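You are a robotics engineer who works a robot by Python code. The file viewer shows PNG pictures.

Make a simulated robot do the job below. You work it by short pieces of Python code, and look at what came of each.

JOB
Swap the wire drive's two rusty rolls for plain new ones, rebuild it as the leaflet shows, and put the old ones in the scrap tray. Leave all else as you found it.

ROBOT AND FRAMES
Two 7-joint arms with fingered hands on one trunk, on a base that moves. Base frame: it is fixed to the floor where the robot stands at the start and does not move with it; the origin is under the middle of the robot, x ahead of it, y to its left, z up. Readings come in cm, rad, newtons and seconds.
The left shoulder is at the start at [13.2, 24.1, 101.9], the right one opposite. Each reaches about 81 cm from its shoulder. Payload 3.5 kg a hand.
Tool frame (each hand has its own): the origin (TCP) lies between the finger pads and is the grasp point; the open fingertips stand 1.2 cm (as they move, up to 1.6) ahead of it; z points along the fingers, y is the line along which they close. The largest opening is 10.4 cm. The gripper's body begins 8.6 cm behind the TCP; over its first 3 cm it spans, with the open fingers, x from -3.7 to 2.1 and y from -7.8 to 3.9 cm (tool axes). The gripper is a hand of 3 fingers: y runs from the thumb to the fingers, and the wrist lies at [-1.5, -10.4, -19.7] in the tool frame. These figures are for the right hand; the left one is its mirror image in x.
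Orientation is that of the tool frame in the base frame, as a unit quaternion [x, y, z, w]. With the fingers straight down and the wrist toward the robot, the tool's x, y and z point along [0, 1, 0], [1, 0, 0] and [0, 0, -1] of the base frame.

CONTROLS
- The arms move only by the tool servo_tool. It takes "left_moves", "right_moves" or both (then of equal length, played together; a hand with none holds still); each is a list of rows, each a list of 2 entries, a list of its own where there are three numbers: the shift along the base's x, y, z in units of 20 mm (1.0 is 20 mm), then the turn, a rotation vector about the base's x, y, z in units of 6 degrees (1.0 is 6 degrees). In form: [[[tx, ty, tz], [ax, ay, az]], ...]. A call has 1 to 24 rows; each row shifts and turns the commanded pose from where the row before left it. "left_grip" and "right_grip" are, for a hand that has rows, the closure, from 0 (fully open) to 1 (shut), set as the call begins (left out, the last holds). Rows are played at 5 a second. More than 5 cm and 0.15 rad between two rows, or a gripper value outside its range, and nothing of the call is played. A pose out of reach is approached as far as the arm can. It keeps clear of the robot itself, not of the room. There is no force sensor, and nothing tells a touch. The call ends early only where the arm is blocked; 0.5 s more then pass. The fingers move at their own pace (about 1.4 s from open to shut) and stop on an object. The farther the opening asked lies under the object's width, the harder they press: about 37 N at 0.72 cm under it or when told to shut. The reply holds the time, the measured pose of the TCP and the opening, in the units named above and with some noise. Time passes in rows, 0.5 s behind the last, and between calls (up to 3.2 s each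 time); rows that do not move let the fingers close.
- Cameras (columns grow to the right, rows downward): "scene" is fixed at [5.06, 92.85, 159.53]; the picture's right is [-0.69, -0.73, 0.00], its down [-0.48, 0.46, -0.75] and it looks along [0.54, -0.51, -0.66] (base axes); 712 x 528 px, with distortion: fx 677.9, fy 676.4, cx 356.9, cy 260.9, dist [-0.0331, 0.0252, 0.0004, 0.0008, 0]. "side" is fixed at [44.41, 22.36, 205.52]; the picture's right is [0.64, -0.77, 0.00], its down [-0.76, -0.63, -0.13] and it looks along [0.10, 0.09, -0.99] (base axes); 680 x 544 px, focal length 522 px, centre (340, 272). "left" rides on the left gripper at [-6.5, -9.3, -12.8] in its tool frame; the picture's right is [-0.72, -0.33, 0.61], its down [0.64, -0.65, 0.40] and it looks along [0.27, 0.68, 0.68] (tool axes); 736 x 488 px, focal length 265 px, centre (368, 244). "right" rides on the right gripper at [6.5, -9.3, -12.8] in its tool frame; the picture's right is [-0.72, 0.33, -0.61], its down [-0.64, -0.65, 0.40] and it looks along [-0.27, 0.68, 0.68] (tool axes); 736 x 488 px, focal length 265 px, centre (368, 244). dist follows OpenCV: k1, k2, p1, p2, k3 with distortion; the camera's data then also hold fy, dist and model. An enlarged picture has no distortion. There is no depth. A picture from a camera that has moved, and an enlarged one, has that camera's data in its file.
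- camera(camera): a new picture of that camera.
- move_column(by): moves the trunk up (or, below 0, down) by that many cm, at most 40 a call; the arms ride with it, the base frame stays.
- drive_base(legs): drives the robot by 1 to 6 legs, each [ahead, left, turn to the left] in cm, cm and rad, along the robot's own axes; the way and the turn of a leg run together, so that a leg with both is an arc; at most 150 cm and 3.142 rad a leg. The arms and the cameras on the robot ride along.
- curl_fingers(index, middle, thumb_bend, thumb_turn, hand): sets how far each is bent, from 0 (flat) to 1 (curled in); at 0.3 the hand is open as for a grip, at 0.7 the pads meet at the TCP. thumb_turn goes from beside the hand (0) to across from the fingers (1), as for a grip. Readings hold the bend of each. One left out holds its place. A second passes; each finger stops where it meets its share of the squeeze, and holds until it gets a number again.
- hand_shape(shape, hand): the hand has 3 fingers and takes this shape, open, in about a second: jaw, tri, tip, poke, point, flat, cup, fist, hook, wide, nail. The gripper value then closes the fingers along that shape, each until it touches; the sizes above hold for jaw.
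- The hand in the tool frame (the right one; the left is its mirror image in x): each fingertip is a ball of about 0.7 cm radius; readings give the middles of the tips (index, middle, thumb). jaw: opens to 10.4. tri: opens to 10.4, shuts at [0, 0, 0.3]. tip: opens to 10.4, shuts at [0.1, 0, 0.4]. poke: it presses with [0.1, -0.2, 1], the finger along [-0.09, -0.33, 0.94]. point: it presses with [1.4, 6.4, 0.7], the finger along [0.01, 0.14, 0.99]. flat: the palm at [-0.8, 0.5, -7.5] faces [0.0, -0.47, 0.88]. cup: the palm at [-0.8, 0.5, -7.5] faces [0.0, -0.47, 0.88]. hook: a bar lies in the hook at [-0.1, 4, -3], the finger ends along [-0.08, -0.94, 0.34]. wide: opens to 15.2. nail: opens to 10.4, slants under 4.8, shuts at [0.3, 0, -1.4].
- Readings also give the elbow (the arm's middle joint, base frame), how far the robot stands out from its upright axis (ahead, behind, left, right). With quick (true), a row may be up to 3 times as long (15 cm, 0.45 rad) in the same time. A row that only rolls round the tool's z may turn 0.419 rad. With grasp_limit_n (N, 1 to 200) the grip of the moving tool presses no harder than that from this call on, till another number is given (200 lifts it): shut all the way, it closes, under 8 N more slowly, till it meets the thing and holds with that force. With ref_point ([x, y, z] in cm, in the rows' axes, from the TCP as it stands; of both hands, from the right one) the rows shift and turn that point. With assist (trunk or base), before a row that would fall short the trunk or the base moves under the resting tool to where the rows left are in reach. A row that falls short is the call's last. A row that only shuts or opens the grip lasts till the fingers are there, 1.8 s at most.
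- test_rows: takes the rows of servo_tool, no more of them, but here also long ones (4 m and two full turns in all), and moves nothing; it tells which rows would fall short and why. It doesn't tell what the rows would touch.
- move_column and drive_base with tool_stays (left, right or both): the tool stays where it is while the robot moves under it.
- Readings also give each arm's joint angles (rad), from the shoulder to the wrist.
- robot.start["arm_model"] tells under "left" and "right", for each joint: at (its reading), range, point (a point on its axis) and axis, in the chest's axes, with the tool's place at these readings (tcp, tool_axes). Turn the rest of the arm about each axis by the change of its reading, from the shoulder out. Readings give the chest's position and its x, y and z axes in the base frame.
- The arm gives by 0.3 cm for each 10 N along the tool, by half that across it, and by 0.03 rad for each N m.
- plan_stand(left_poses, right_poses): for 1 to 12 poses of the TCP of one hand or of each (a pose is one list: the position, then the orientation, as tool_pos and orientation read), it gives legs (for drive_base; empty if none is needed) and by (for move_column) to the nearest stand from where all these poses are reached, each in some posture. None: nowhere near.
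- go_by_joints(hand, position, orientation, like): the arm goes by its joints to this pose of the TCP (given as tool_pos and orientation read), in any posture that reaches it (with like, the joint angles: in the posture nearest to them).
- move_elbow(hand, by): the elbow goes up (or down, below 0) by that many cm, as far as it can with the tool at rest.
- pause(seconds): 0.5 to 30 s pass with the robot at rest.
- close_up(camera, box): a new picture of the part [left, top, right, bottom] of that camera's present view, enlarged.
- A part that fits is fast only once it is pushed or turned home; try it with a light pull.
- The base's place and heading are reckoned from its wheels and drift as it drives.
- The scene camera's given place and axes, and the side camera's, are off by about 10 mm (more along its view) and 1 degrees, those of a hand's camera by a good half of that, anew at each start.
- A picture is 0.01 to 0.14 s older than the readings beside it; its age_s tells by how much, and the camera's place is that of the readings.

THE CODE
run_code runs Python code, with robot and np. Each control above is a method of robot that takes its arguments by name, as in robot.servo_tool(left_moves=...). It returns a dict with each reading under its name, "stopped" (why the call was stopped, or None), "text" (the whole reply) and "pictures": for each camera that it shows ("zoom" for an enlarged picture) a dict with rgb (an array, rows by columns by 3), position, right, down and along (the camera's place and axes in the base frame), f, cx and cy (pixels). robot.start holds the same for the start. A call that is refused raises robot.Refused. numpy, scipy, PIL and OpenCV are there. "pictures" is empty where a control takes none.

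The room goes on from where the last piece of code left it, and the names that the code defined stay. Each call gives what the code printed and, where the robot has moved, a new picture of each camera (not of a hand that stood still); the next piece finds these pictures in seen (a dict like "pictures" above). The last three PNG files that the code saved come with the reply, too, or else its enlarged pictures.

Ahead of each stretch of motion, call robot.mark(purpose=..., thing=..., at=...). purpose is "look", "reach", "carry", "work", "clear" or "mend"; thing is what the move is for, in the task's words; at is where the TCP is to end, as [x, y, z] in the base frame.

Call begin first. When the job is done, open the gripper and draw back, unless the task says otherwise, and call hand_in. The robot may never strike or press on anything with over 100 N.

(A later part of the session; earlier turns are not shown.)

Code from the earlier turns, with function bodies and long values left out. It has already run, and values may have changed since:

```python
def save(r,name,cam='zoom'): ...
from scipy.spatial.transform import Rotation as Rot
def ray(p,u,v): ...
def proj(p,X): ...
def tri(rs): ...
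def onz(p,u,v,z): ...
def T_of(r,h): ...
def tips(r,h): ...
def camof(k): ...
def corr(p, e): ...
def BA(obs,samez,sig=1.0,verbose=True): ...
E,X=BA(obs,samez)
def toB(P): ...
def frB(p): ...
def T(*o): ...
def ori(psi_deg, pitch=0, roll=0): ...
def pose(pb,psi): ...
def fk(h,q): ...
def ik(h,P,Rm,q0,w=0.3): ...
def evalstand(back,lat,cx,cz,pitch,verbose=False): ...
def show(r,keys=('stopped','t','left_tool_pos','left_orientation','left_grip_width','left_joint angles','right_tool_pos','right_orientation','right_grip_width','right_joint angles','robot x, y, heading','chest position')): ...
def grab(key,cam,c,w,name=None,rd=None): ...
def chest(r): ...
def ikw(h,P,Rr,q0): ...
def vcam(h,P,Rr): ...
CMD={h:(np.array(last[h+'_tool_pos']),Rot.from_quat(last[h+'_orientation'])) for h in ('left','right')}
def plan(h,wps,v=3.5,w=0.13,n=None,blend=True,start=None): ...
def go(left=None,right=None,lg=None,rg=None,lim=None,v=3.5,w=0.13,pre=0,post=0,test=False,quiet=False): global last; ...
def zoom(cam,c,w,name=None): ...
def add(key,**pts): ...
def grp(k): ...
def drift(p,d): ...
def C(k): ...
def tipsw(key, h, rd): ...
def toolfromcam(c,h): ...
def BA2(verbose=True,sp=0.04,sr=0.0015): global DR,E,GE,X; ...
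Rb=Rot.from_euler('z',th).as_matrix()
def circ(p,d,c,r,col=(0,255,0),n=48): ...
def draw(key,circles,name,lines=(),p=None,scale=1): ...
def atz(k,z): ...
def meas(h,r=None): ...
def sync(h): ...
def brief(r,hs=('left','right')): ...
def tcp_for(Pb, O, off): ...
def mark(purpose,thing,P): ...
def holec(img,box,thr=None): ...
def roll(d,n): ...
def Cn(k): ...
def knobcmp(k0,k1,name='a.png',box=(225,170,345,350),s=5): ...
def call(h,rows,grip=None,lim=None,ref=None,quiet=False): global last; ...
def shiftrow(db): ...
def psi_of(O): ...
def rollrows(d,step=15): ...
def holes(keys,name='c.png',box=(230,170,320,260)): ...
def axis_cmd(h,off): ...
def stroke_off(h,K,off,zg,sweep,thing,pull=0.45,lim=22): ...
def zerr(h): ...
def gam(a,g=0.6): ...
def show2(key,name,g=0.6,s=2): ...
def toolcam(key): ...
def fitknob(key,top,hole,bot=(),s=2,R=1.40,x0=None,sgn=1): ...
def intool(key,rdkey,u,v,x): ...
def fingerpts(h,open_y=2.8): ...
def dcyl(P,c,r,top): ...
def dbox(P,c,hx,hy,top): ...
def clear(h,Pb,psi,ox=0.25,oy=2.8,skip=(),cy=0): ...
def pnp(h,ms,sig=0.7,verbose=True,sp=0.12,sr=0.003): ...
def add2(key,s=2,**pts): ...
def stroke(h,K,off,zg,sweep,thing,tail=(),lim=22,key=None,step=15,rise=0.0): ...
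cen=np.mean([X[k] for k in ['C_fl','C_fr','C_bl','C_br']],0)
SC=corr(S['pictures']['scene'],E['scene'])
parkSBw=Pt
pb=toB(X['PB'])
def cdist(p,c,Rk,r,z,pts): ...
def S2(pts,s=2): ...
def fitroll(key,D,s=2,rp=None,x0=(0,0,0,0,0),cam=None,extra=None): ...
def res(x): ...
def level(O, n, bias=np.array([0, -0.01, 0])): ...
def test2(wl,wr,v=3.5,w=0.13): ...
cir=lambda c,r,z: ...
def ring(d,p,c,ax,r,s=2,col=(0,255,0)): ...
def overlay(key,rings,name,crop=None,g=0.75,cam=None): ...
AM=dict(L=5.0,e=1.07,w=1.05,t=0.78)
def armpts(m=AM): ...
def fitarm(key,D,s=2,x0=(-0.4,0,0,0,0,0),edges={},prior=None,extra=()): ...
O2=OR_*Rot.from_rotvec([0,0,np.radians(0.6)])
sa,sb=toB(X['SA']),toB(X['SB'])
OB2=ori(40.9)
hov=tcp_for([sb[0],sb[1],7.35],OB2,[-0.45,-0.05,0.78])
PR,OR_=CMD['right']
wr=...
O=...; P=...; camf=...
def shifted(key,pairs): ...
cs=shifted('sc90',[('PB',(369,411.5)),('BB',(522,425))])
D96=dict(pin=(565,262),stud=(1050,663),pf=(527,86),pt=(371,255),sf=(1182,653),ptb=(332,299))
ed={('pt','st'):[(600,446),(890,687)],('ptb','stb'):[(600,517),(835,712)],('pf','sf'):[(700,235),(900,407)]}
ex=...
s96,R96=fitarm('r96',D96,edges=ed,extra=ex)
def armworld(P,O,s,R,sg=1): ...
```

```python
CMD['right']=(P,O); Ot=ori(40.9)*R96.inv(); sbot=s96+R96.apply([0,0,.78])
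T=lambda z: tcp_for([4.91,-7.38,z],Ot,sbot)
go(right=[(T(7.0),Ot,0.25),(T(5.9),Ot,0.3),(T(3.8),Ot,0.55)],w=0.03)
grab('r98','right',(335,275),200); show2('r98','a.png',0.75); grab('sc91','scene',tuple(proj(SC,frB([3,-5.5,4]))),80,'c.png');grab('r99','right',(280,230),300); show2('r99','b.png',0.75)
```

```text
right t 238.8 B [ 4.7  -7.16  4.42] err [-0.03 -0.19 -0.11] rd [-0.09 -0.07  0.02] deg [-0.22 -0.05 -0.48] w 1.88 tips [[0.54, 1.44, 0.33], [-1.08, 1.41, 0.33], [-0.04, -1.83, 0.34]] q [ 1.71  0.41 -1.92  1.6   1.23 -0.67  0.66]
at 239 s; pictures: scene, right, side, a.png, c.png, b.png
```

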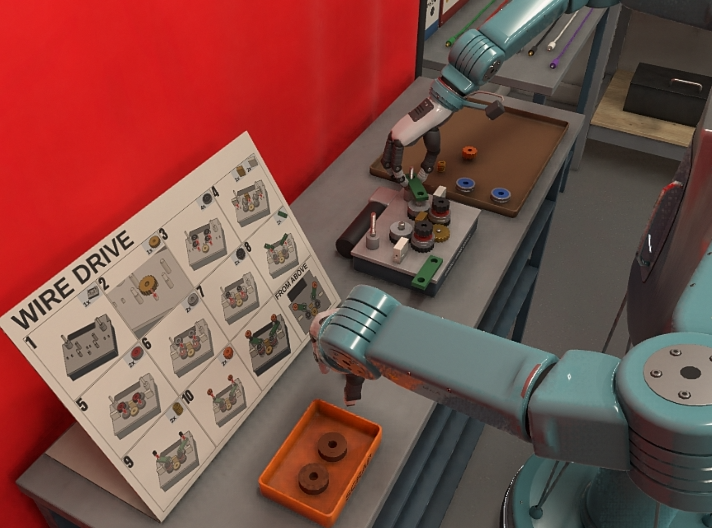

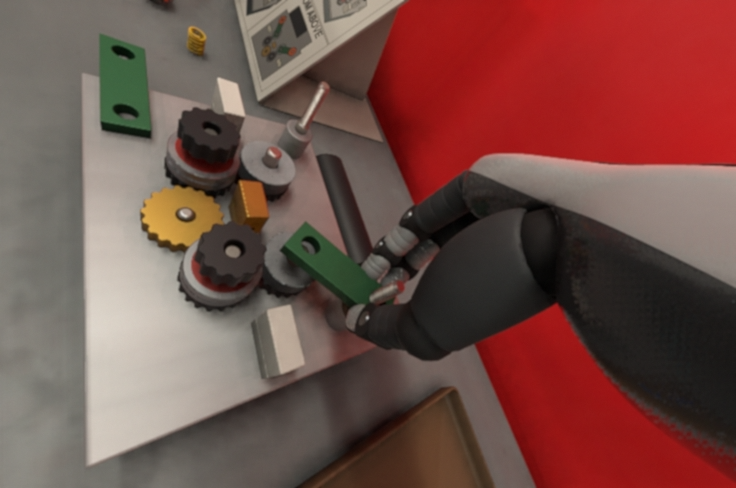

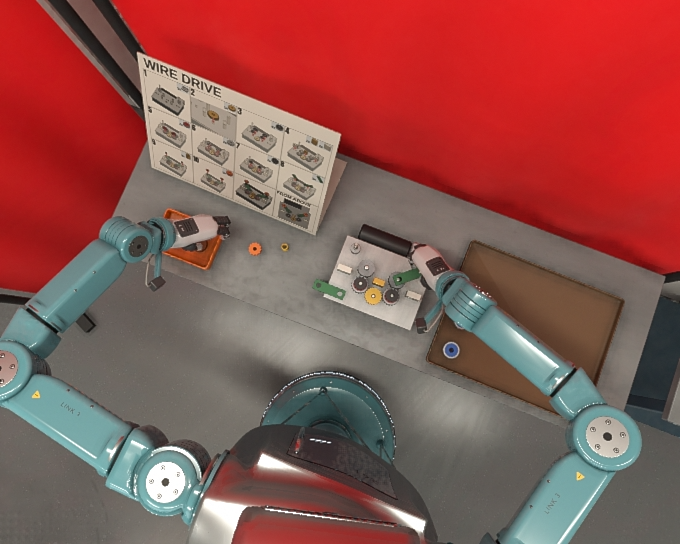

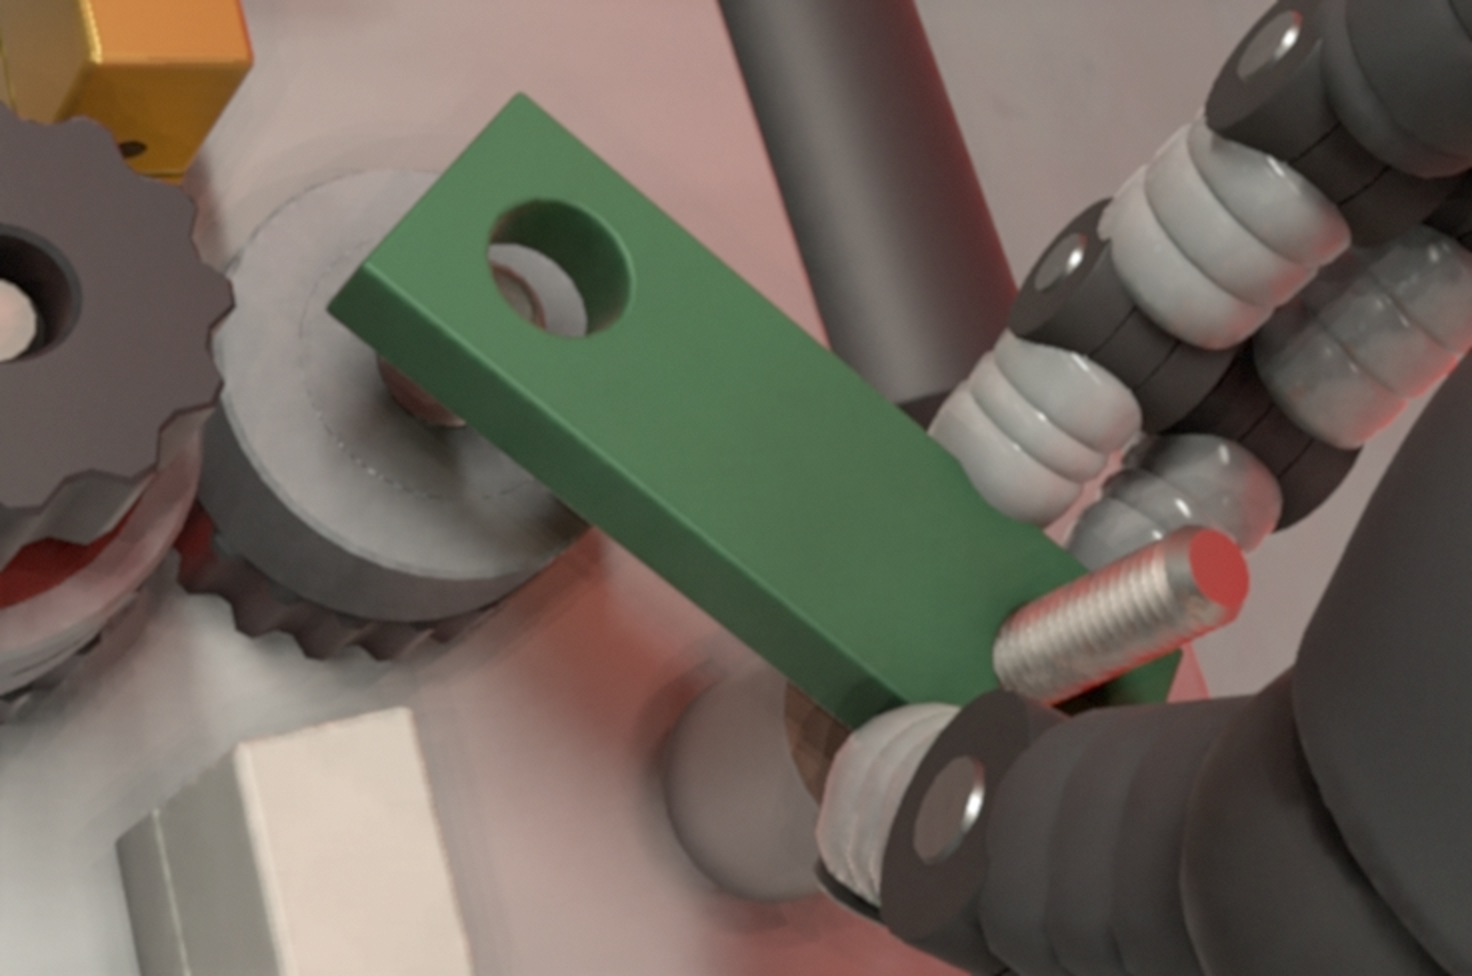

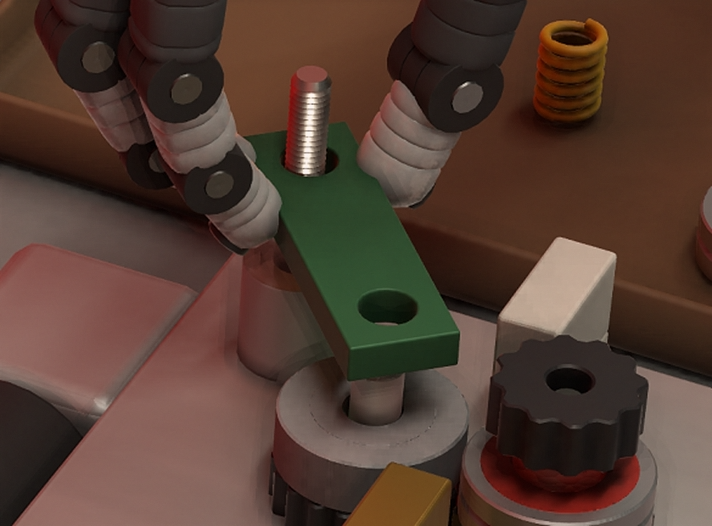

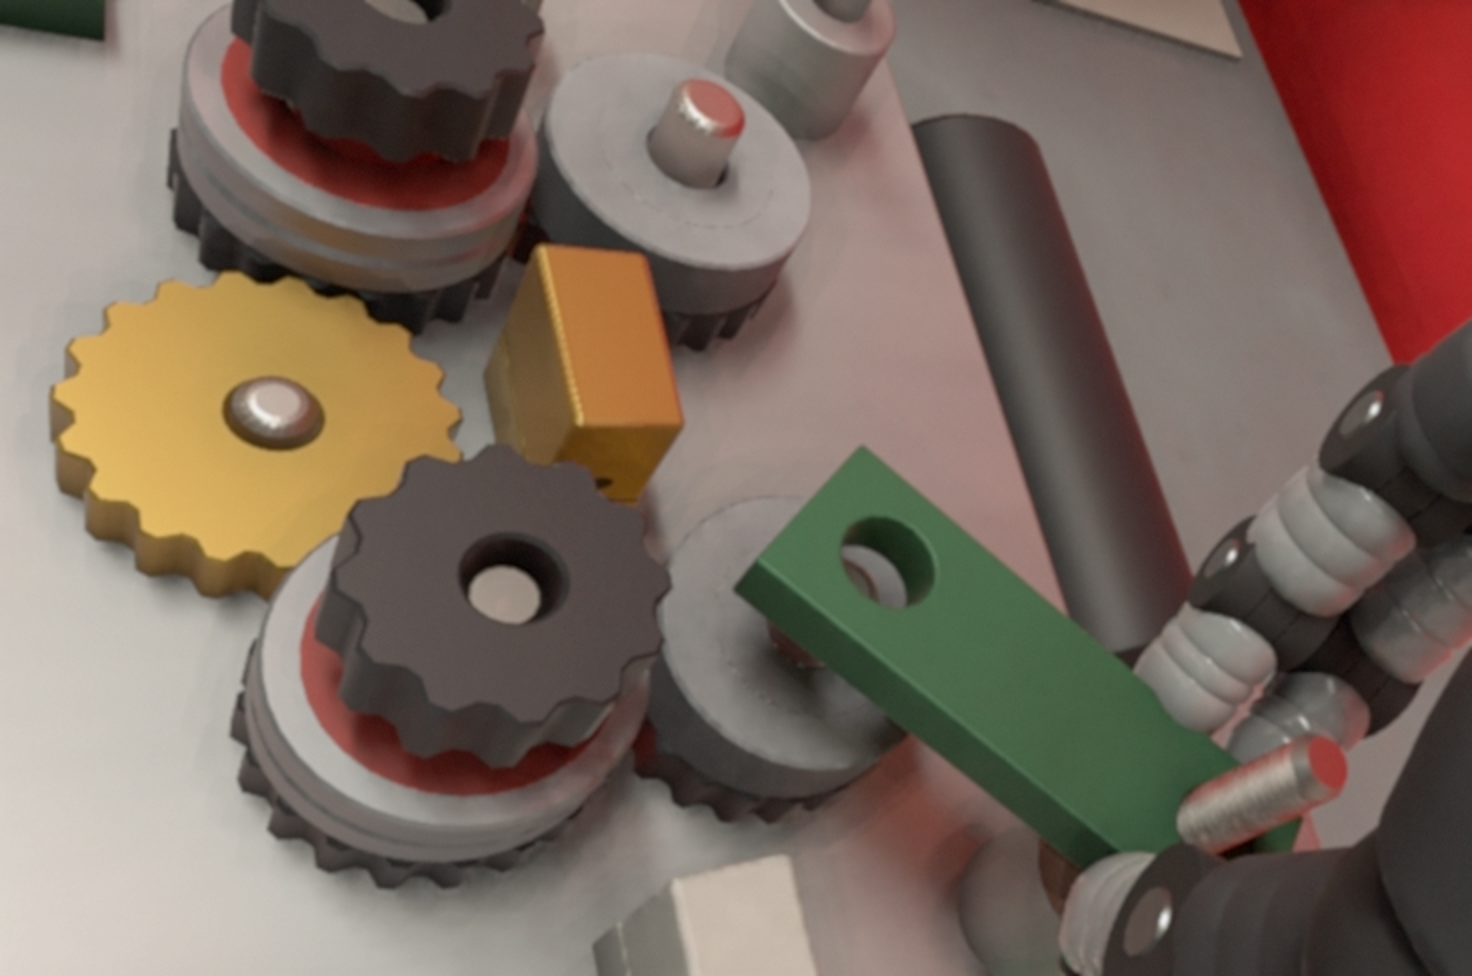

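```python
P,O,camf=pnp('right',[('r99','BB',(513,577),2),('r99','G',(277,403),2),('r99','PA',(712,102),2),('r98','SB',(1219,568),2)],sig=0.8)
cs=shifted('sc91',[('SB',(312,74)),('BB',(570.5,378))])
D98=dict(pin=(561,269),pf=(520,92),pt=(366,263),sf=(1183,652),ptb=(327,308))
ed={('pt','st'):[(600,456),(885,685)],('ptb','stb'):[(600,527),(835,712)],('pf','sf'):[(700,243),(900,409)]}
ex=[(cs,(P,O),'stud',(309.5,159),0.6),(cs,(P,O),'pin',(388,305),0.6),(cs,(P,O),'pf',(349,347),0.4),(cs,(P,O),'pt',(459,332),0.4),(cs,(P,O),'st',(345,122),0.4)]
s98,R98=fitarm('r98',D98,edges=ed,extra=ex)
armworld(P,O,s98,R98); print(sb.round(2),pb.round(2))
```

```text
pnp [ 4.71 -7.14  4.53] shift [0.   0.03 0.1 ] [ 0.1   0.08 -0.11] sd [0.01 0.01 0.02] res [ 0.1  0.3 -0.3 -0.6  0.4  0.3 -0.  -0. ] vs cmd [-0.03 -0.16 -0.01] [-0.13  0.03 -0.59]
2D shift [ 0.8 -0.7]
r98 stud hole [-0.43 -0.15 -0.04] pin hole [4.56 0.03 0.16] rot deg [-0.7 -2.4  2.1] rms 0.64 sd [0.   0.01 0.01] [0.4 0.2 0.1]
stud hole bottom [ 4.9  -7.55  3.77]
pin hole bottom [ 1.63 -3.77  3.74]
normal [ 0.008 -0.001 -1.   ]
[ 4.93 -7.39  6.63] [ 1.63 -3.58  3.39]
at 239 s; pictures: none, as the robot has not moved
```

```python
PR,OR_=CMD['right']; dl=Rb@np.array([0.01,0.17,0])
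go(right=[(PR+dl+np.array([0,0,-0.15]),OR_,0.12),(PR+dl+np.array([0,0,-1.42]),OR_,0.26)])
grab('r100','right',(335,275),200); show2('r100','a.png',0.75); grab('sc92','scene',tuple(proj(SC,frB([3,-5.5,4]))),80,'c.png')
```

```text
right t 240.4 B [ 4.65 -6.85  3.06] err [-0.09 -0.05 -0.05] rd [-0.15 -0.03 -0.11] deg [-0.29 -0.11 -0.48] w 1.88 tips [[0.54, 1.44, 0.33], [-1.08, 1.41, 0.33], [-0.04, -1.83, 0.34]] q [ 1.68  0.4  -1.92  1.58  1.19 -0.65  0.67]
at 240 s; pictures: scene, right, side, a.png, c.png
```

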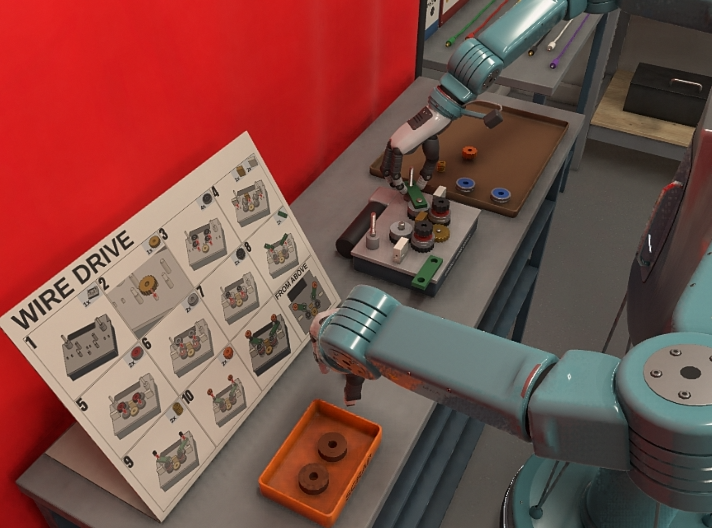

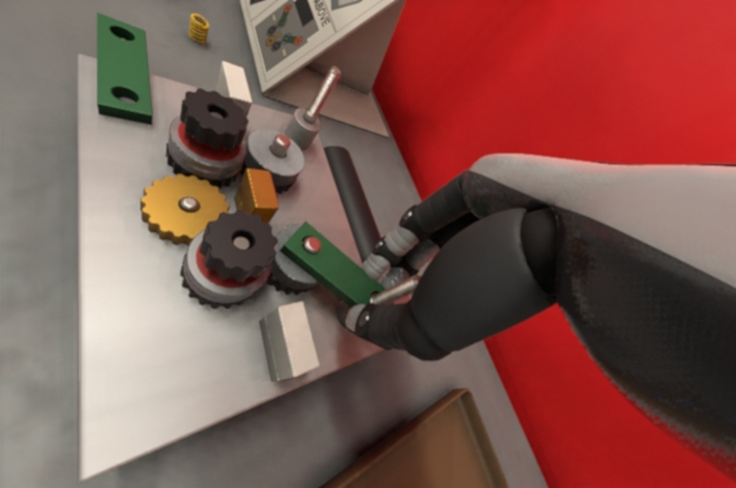

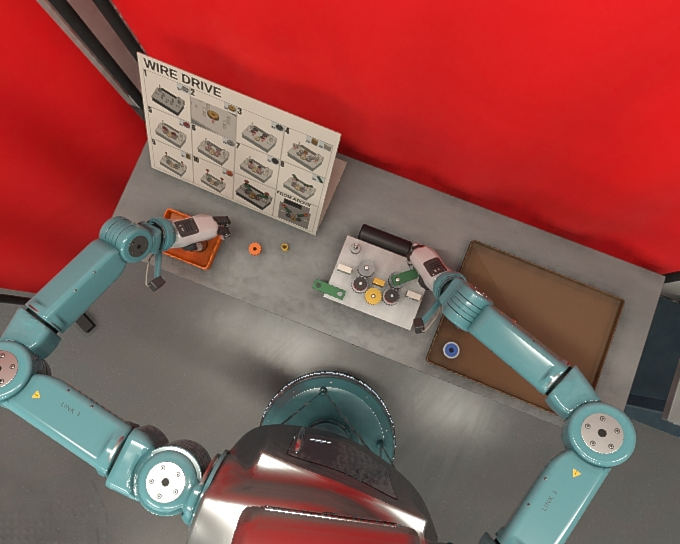

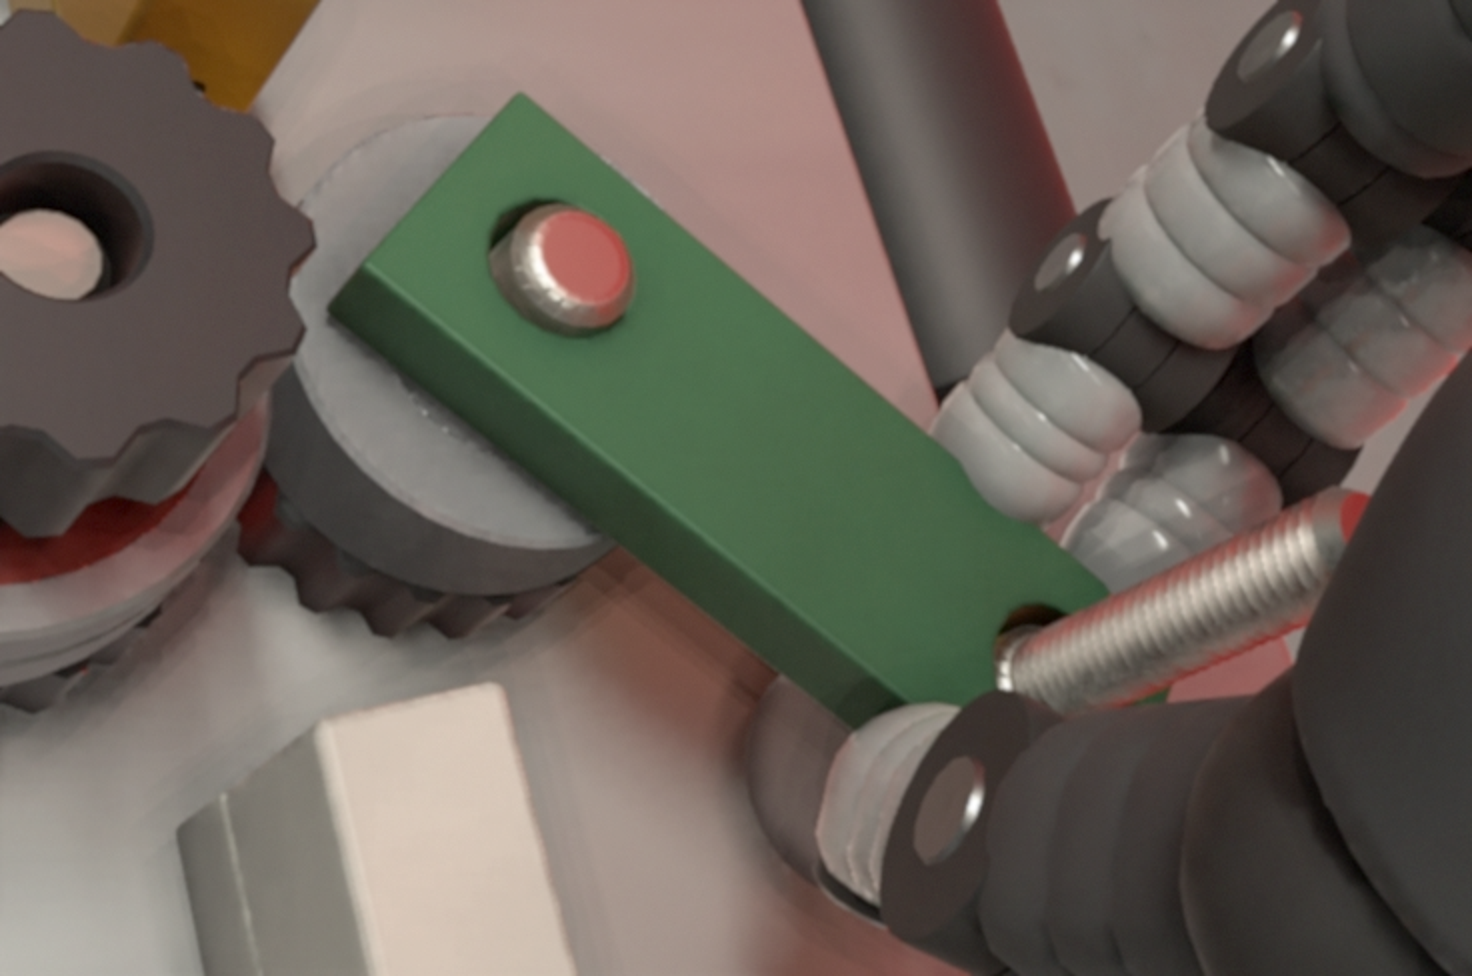

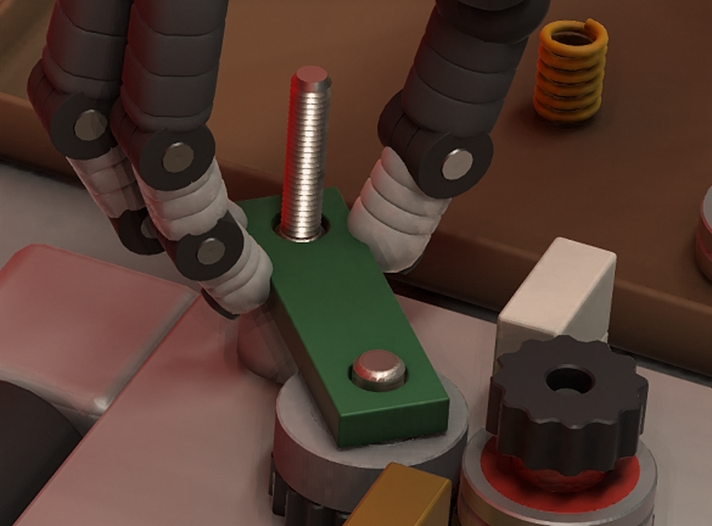

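```python
mark('clear','right green arm',frB([4.7,-7,8.5]))
go(right=[],rg=0.66,post=1)
grab('sc93','scene',tuple(proj(SC,frB([-3,8,1]))),110,'a.png'); grab('r101','right',(130,70),200,'b.png'); grab('sc94','scene',tuple(proj(SC,frB([3,-5.5,4]))),80,'c.png')
```

```text
right t 241.7 B [ 4.64 -6.85  3.06] err [-0.1  -0.05 -0.05] rd [-0.16 -0.04 -0.11] deg [-0.3  -0.06 -0.51] w 3.59 tips [[0.63, 2.37, 0.33], [-1.12, 2.4, 0.28], [-0.05, -2.57, 0.32]] q [ 1.68  0.4  -1.92  1.58  1.19 -0.65  0.67]
at 242 s; pictures: scene, right, side, a.png, b.png, c.png
```

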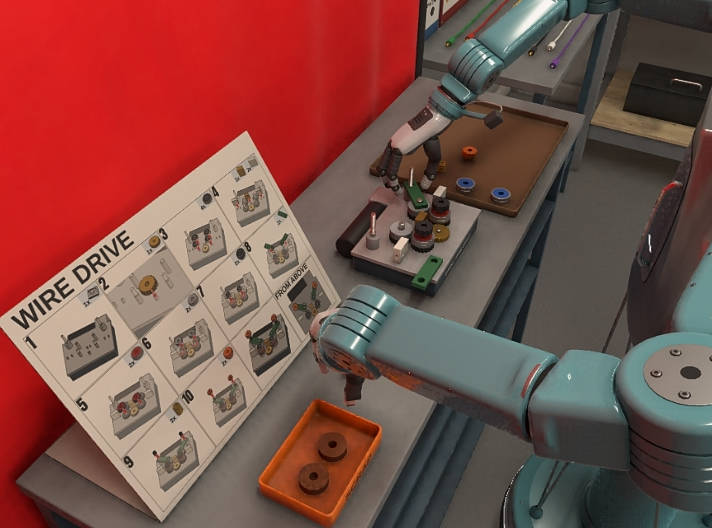

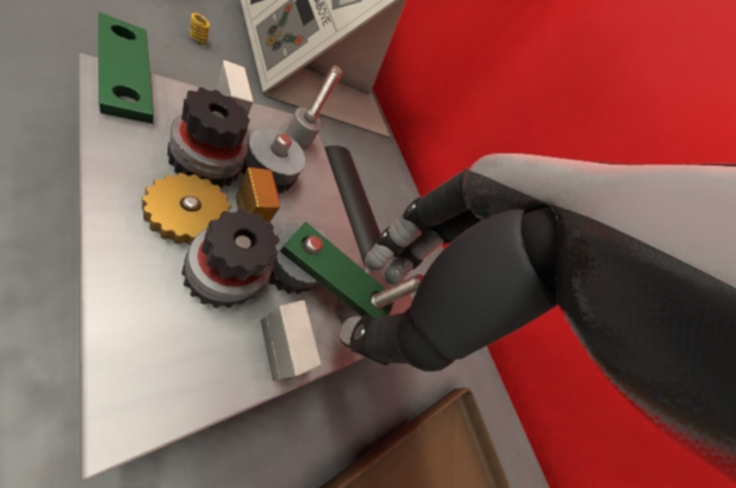

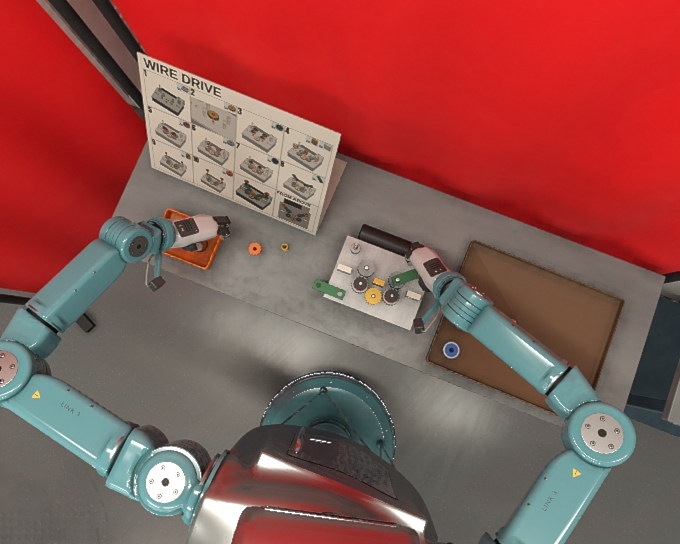

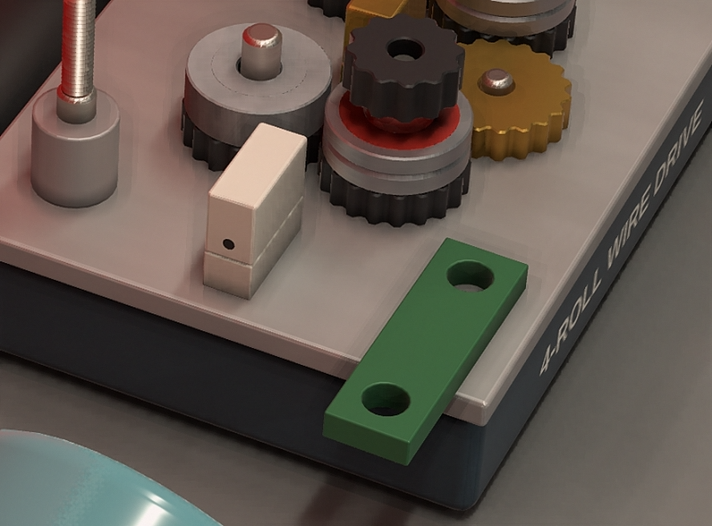

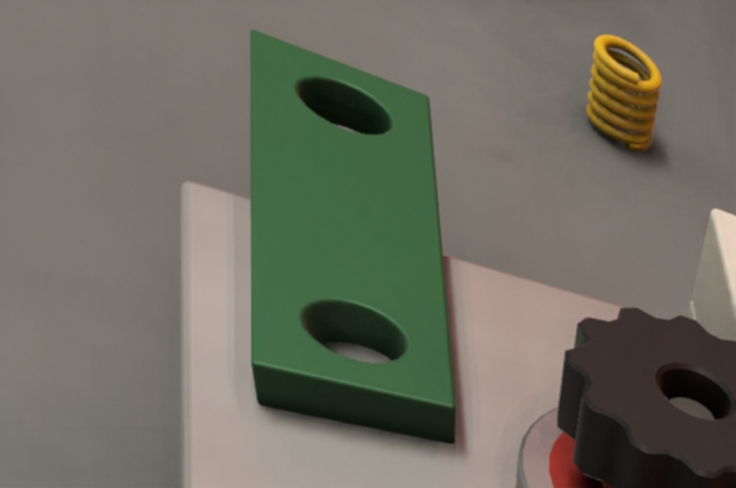

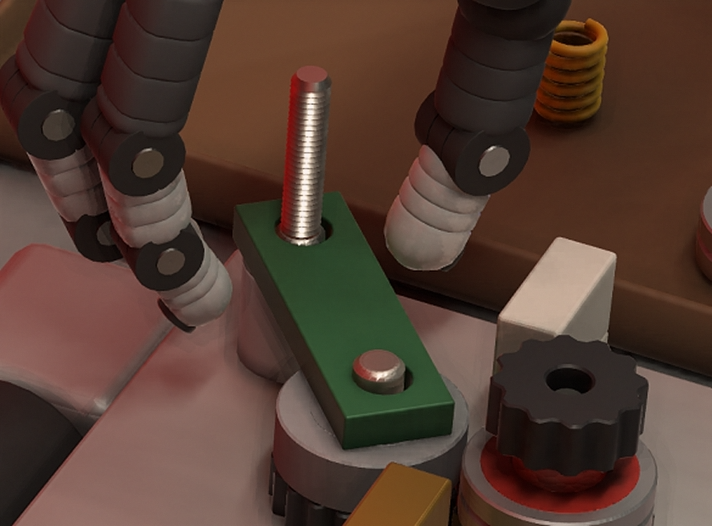

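```python
cs=shifted('sc93',[('PA',(261.5,33)),('BA',(404.5,47))])
hp=toB(onz(cs,470,274,cen[2]+.78))[:2]; hs=toB(onz(cs,386,399,cen[2]+.78))[:2]; print(hp,hs,np.linalg.norm(hp-hs))
ux=(hs-hp)/np.linalg.norm(hs-hp); psiP=np.degrees(np.arctan2(-ux[0],ux[1])); print(psiP)
g=hs-0.4*ux; OP=ori(psiP)
spB=toB(parkSBw); print(spB)
mark('reach','left green arm (left hand), right spring (right hand)',frB([g[0],g[1],0.8]))
PR,OR_=CMD['right']; offS=np.array([-0.28,-0.1,0])
hovS=tcp_for([spB[0],spB[1],0.6],ori(41),offS)
wr=[(PR+np.array([0,0,1.5]),OR_,1.0),(PR+np.array([0,0,5.0]),OR_,1.8),(frB([4.9,-11,8.6]),ori(41),2.6),(frB([5.1,-21.5,5.5]),ori(41),3.0),(hovS+np.array([0,0,1.8]),ori(41),2.2),(hovS,ori(41),1.3)]
wl=[(frB([-5.6,24,6.0]),ori(-20),2.8),(frB([g[0],g[1]+1.5,5.2]),ori(psiP-2),2.6),(frB([g[0],g[1],2.7]),OP,1.3)]
test2(wl,wr)
go(left=wl,right=wr)
grab('l80','left',(416,270),260); show2('l80','a.png',0.75); grab('r102','right',(360,300),160); show2('r102','b.png',0.75); grab('sc95','scene',tuple(proj(SC,parkSBw)),70,'c.png')
```

```text
2D shift [-0.6 -0.5]
[-5.55560373  6.85399532] [-5.51739823 11.93254522] 5.078693611453962
-0.43102311579168334
[  5.32566793 -24.02033144  -2.22656339]
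12 12 every row is in reach
left fingertips at the last pose, as now bent (base frame): [[54.8, 32.9, 91.6], [54.2, 34.4, 91.6], [49.2, 31.8, 91.7]]
right fingertips at the last pose, as now bent (base frame): [[73.6, 4.5, 89.7], [75.0, 3.6, 89.8], [71.5, -0.2, 89.8]]
left t 244.5 B [-5.45 11.56  2.67] err [ 0.07  0.03 -0.03] rd [-0.01 -0.01 -0.2 ] deg [ 0.11 -0.15  0.2 ] w 4.16 tips [[-0.53, 2.75, 0.43], [1.12, 2.7, 0.33], [-0.05, -2.91, 0.36]] q [ 1.45  0.86 -1.75  2.28  0.56 -1.37  1.58]
right t 244.5 B [  5.16 -23.84   0.38] err [-0.05 -0.09 -0.22] rd [ 0.03 -0.09 -0.09] deg [-0.13 -0.1  -0.49] w 3.66 tips [[0.62, 2.54, 0.35], [-1.12, 2.4, 0.28], [-0.05, -2.57, 0.32]] q [ 1.68  0.8  -2.01  1.67  1.32 -0.51  0.32]
at 245 s; pictures: scene, right, left, side, a.png, b.png, c.png
```

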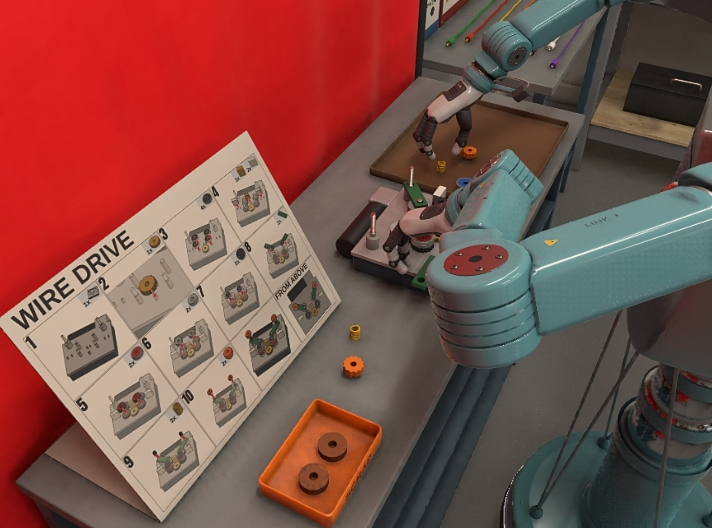

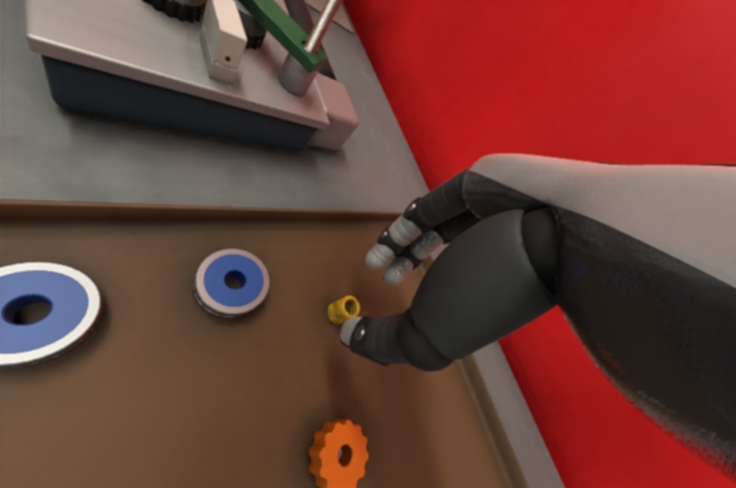

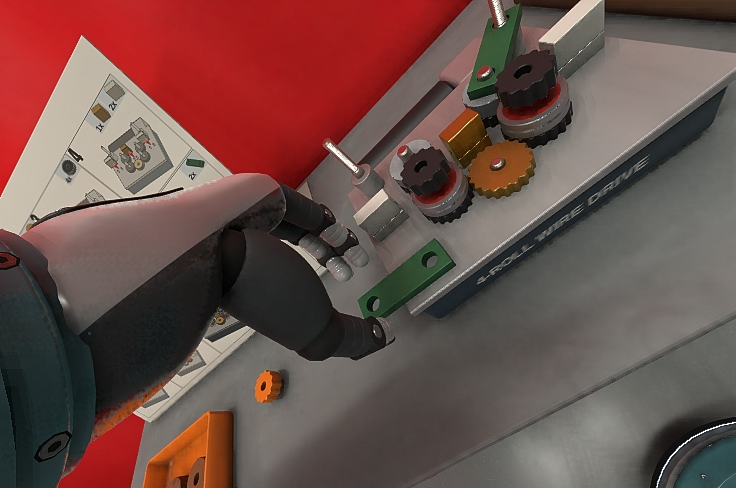

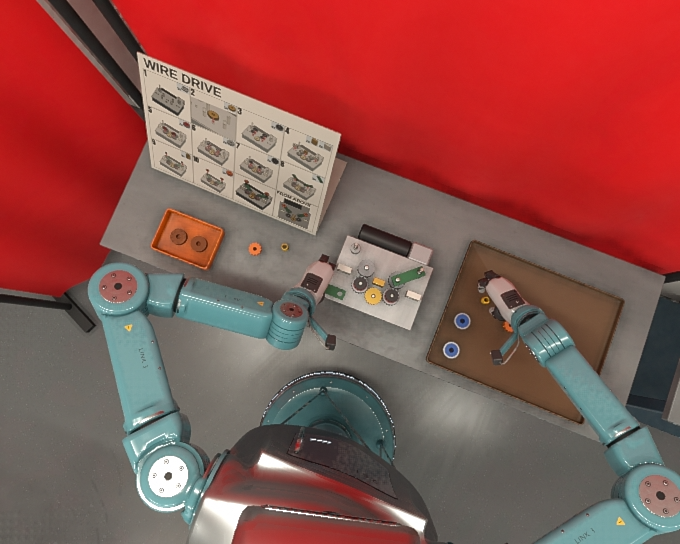

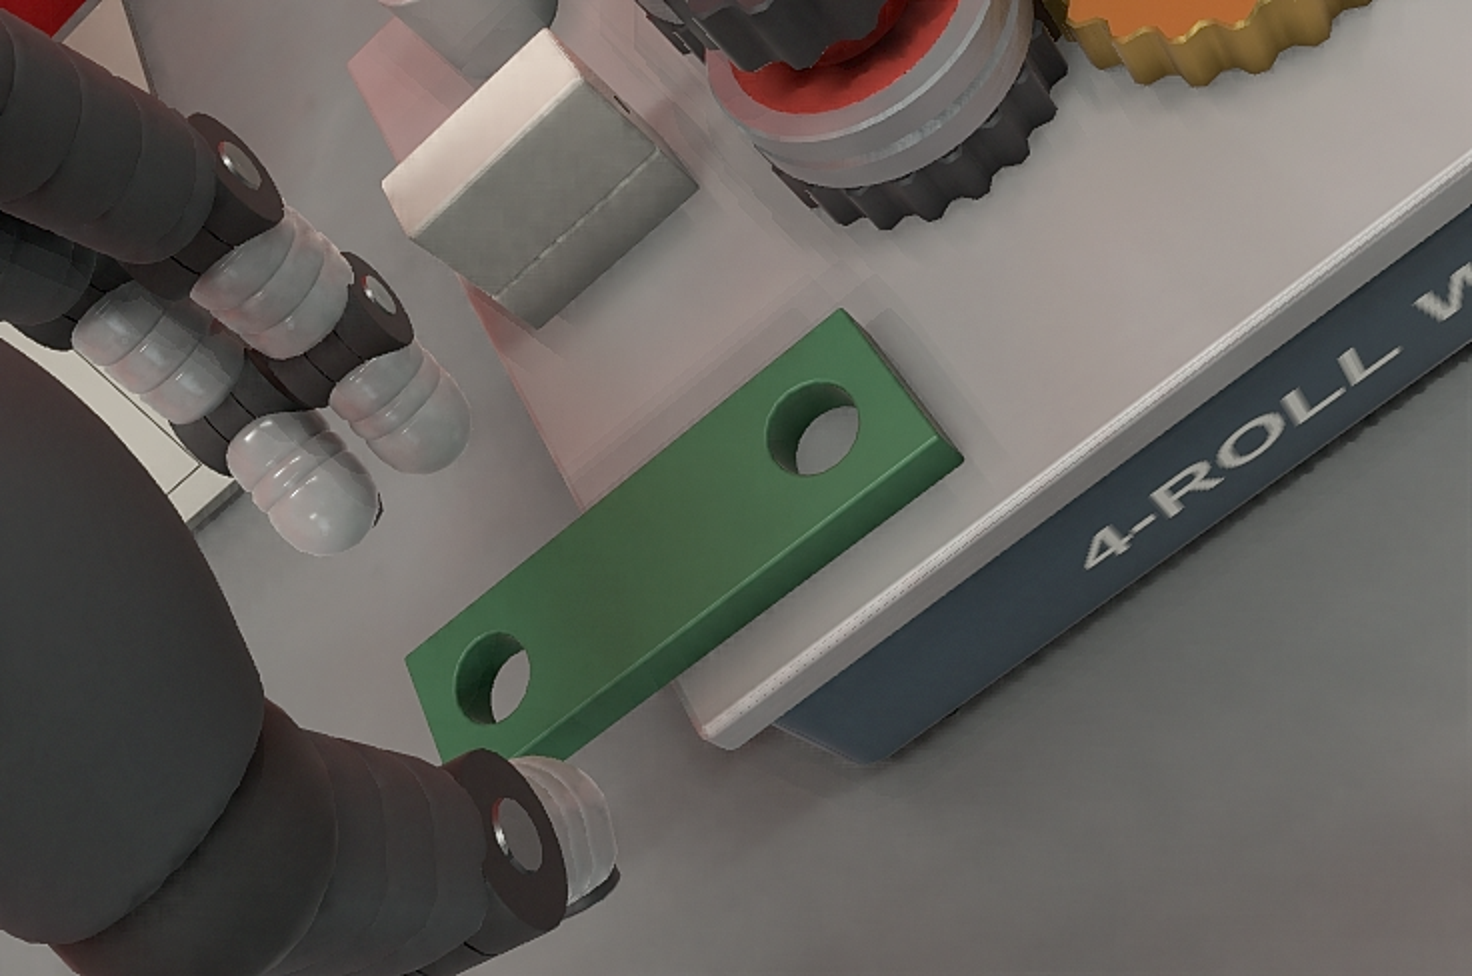

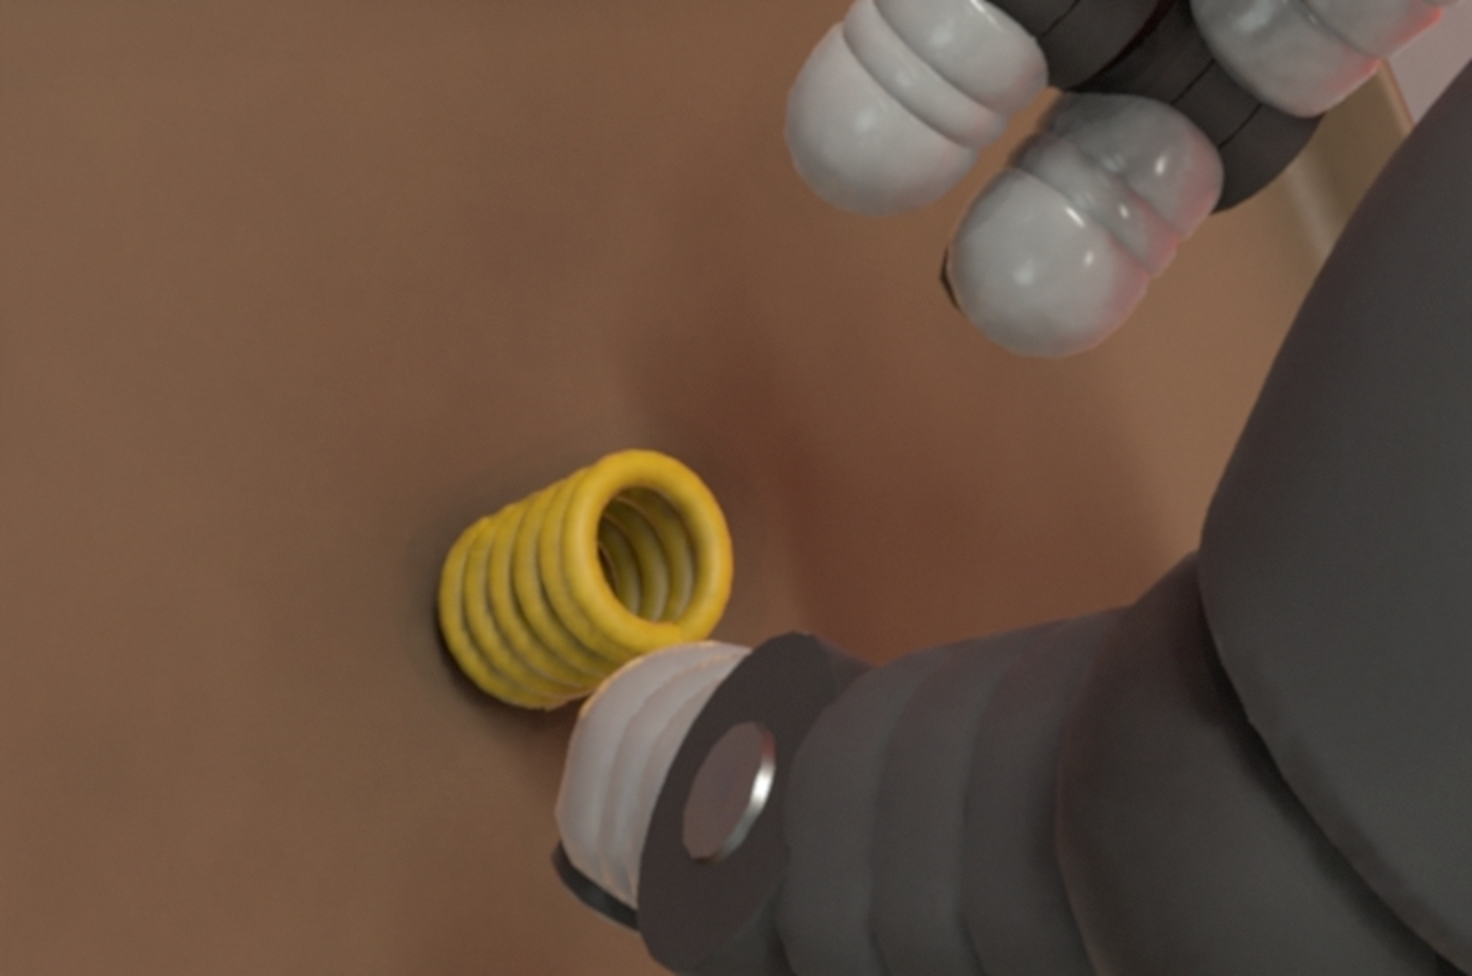

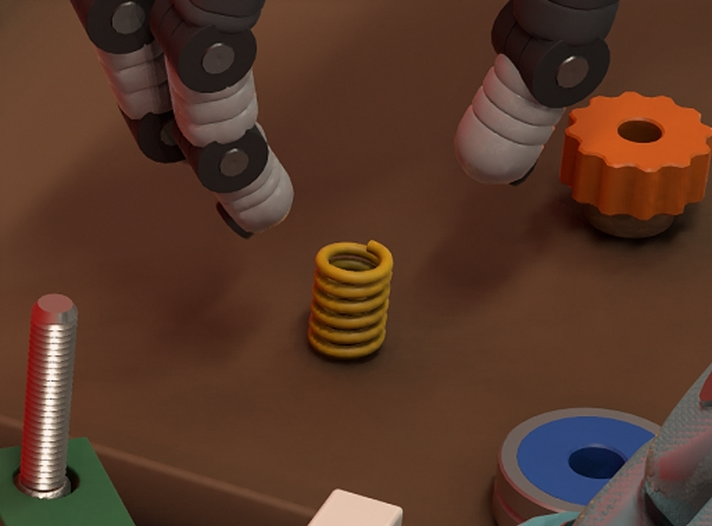

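```python
D80=dict(pin=(812,427),stud=(493,678),pf=(841,308),pt=(937,433),sf=(404,659),ptb=(964,459))
s80,R80=fitarm('l80',D80,x0=(-0.4,0,2,0,0,0),edges={('pt','st'):[(750,578),(560,722)],('ptb','stb'):[(800,588),(600,738)]})
Ps,e=tri([ray(Cn('sc95'),354,259),ray(Cn('r102'),*S2((649,548)))]); print(toB(Ps).round(2),np.round(e,2))
Pm,Om=meas('right'); print('spring top in tool',Om.inv().apply(Ps-Pm).round(2))
```

```text
l80 stud hole [ 0.52 -0.14  1.63] pin hole [-4.48 -0.16  1.62] rot deg [ 0.4 -0.1  0.2] rms 0.64 sd [0.01 0.03 0.04] [0.7 0.6 0.4]
[  5.32 -23.99  -2.13] [0.05 0.05]
spring top in tool [-0.21  0.02  2.52]
at 245 s; pictures: none, as the robot has not moved
```

```python
grab('l81','left',(430,140),260); show2('l81','a.png',0.75)
```

```text
at 245 s; pictures: a.png
```

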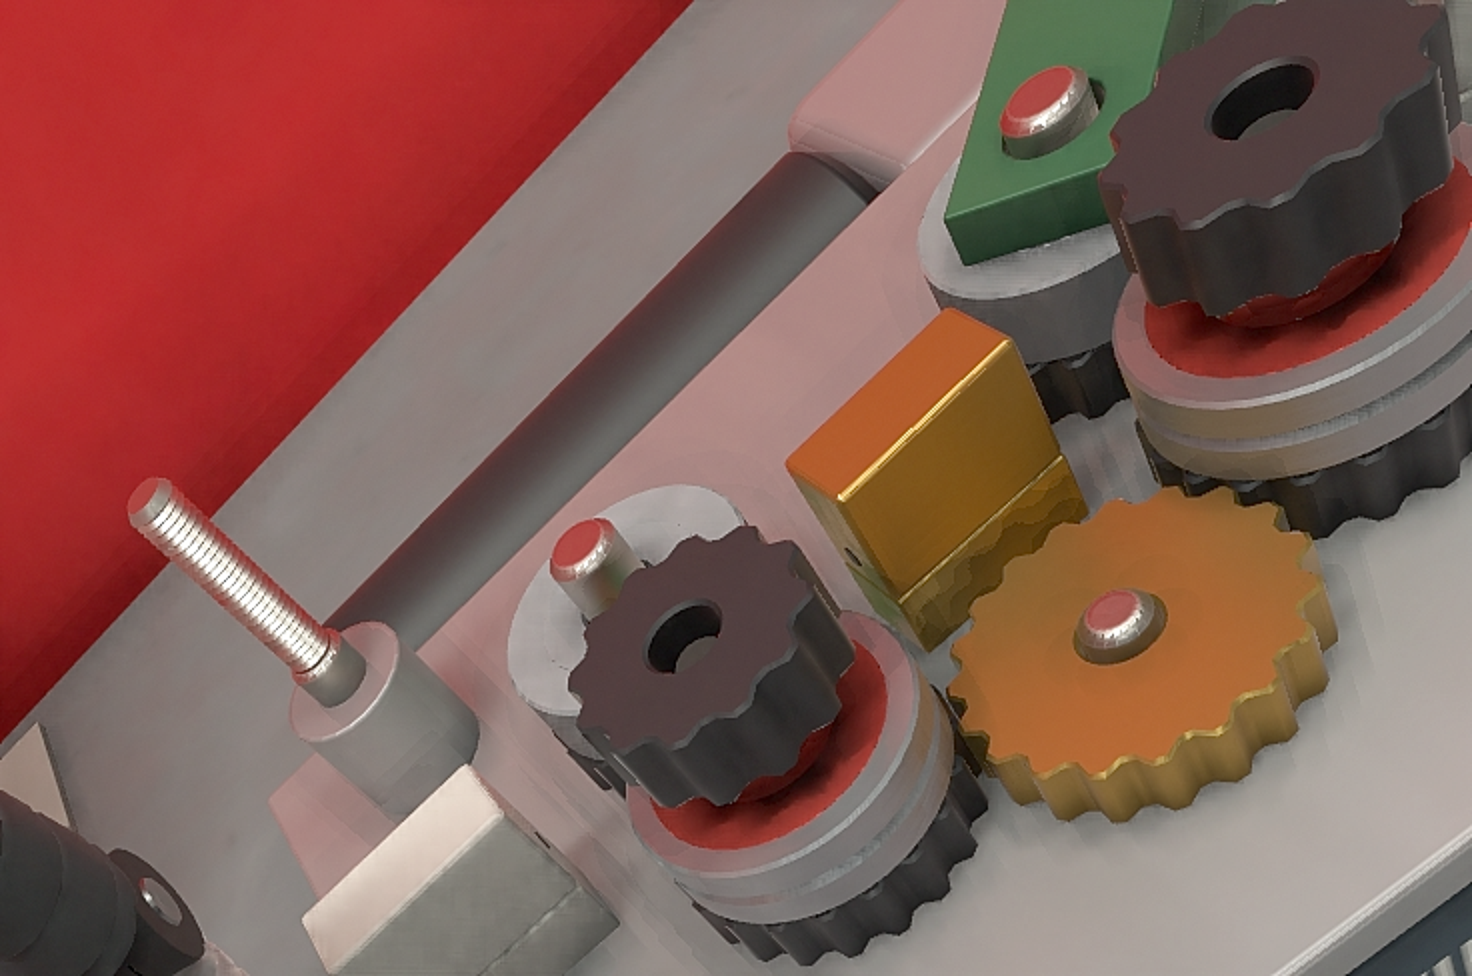

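```python
P,O,camf=pnp('left',[('l81','SA',(143,496),2),('l81','PA',(578,545),2),('l81','BA',(683,636),2),('l81','G',(1111,610),2),('l81','PB',(1039,95),2),('l81','BB',(1262,98),2)],sig=0.8)
c=camf('l80'); 
for k in ('pin','stud'):
    W=onz(c,*S2(D80[k]),cen[2]+.78); print(k,toB(W).round(2),O.inv().apply(W-P).round(2))
```

```text
pnp [-5.47 11.48  2.59] shift [-0.03 -0.08 -0.08] [-0.11  0.03 -0.26] sd [0.03 0.02 0.03] res [ 1.1 -0.3 -0.2 -0.5 -0.5  0.4  1.   1.3  0.  -0.9 -0.9 -0.1] vs cmd [ 0.05 -0.05 -0.11] [ 0.   -0.12 -0.06]
pin [-5.53  7.03  0.78] [-4.45 -0.02  1.81]
stud [-5.47 12.08  0.78] [ 0.59 -0.01  1.81]
at 245 s; pictures: none, as the robot has not moved
```

```python
AM['L']=5.04
CMD['left']=(P,O)
go(left=[(P+O.apply([0.15,0.0,1.83]),O,0.65)],lg=0.66)
grab('l82','left',(400,275),200,'c.png')
mark('work','left green arm',CMD['left'][0])
go(left=[],lg=1.0,lim=12,post=1)
grab('l83','left',(400,275),200); show2('l83','a.png',0.75)
```

```text
left t 245.6 B [-5.27 11.63  0.74] err [ 0.19  0.   -0.02] rd [-0.11  0.19 -0.1 ] deg [0.08 0.03 0.1 ] w 3.62 tips [[-0.64, 2.33, 0.44], [1.08, 2.56, 0.43], [0.01, -2.52, 0.3]] q [ 1.41  0.86 -1.77  2.25  0.51 -1.34  1.58]
left t 246.9 B [-5.28 11.65  0.74] err [ 0.19  0.02 -0.02] rd [-0.11  0.2  -0.1 ] deg [0.07 0.01 0.12] w 1.81 tips [[-0.65, 1.38, 0.34], [1.11, 1.56, 0.38], [-0.04, -2.07, 0.32]] q [ 1.41  0.86 -1.77  2.25  0.51 -1.34  1.59]
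at 247 s; pictures: scene, left, side, c.png, a.png
```

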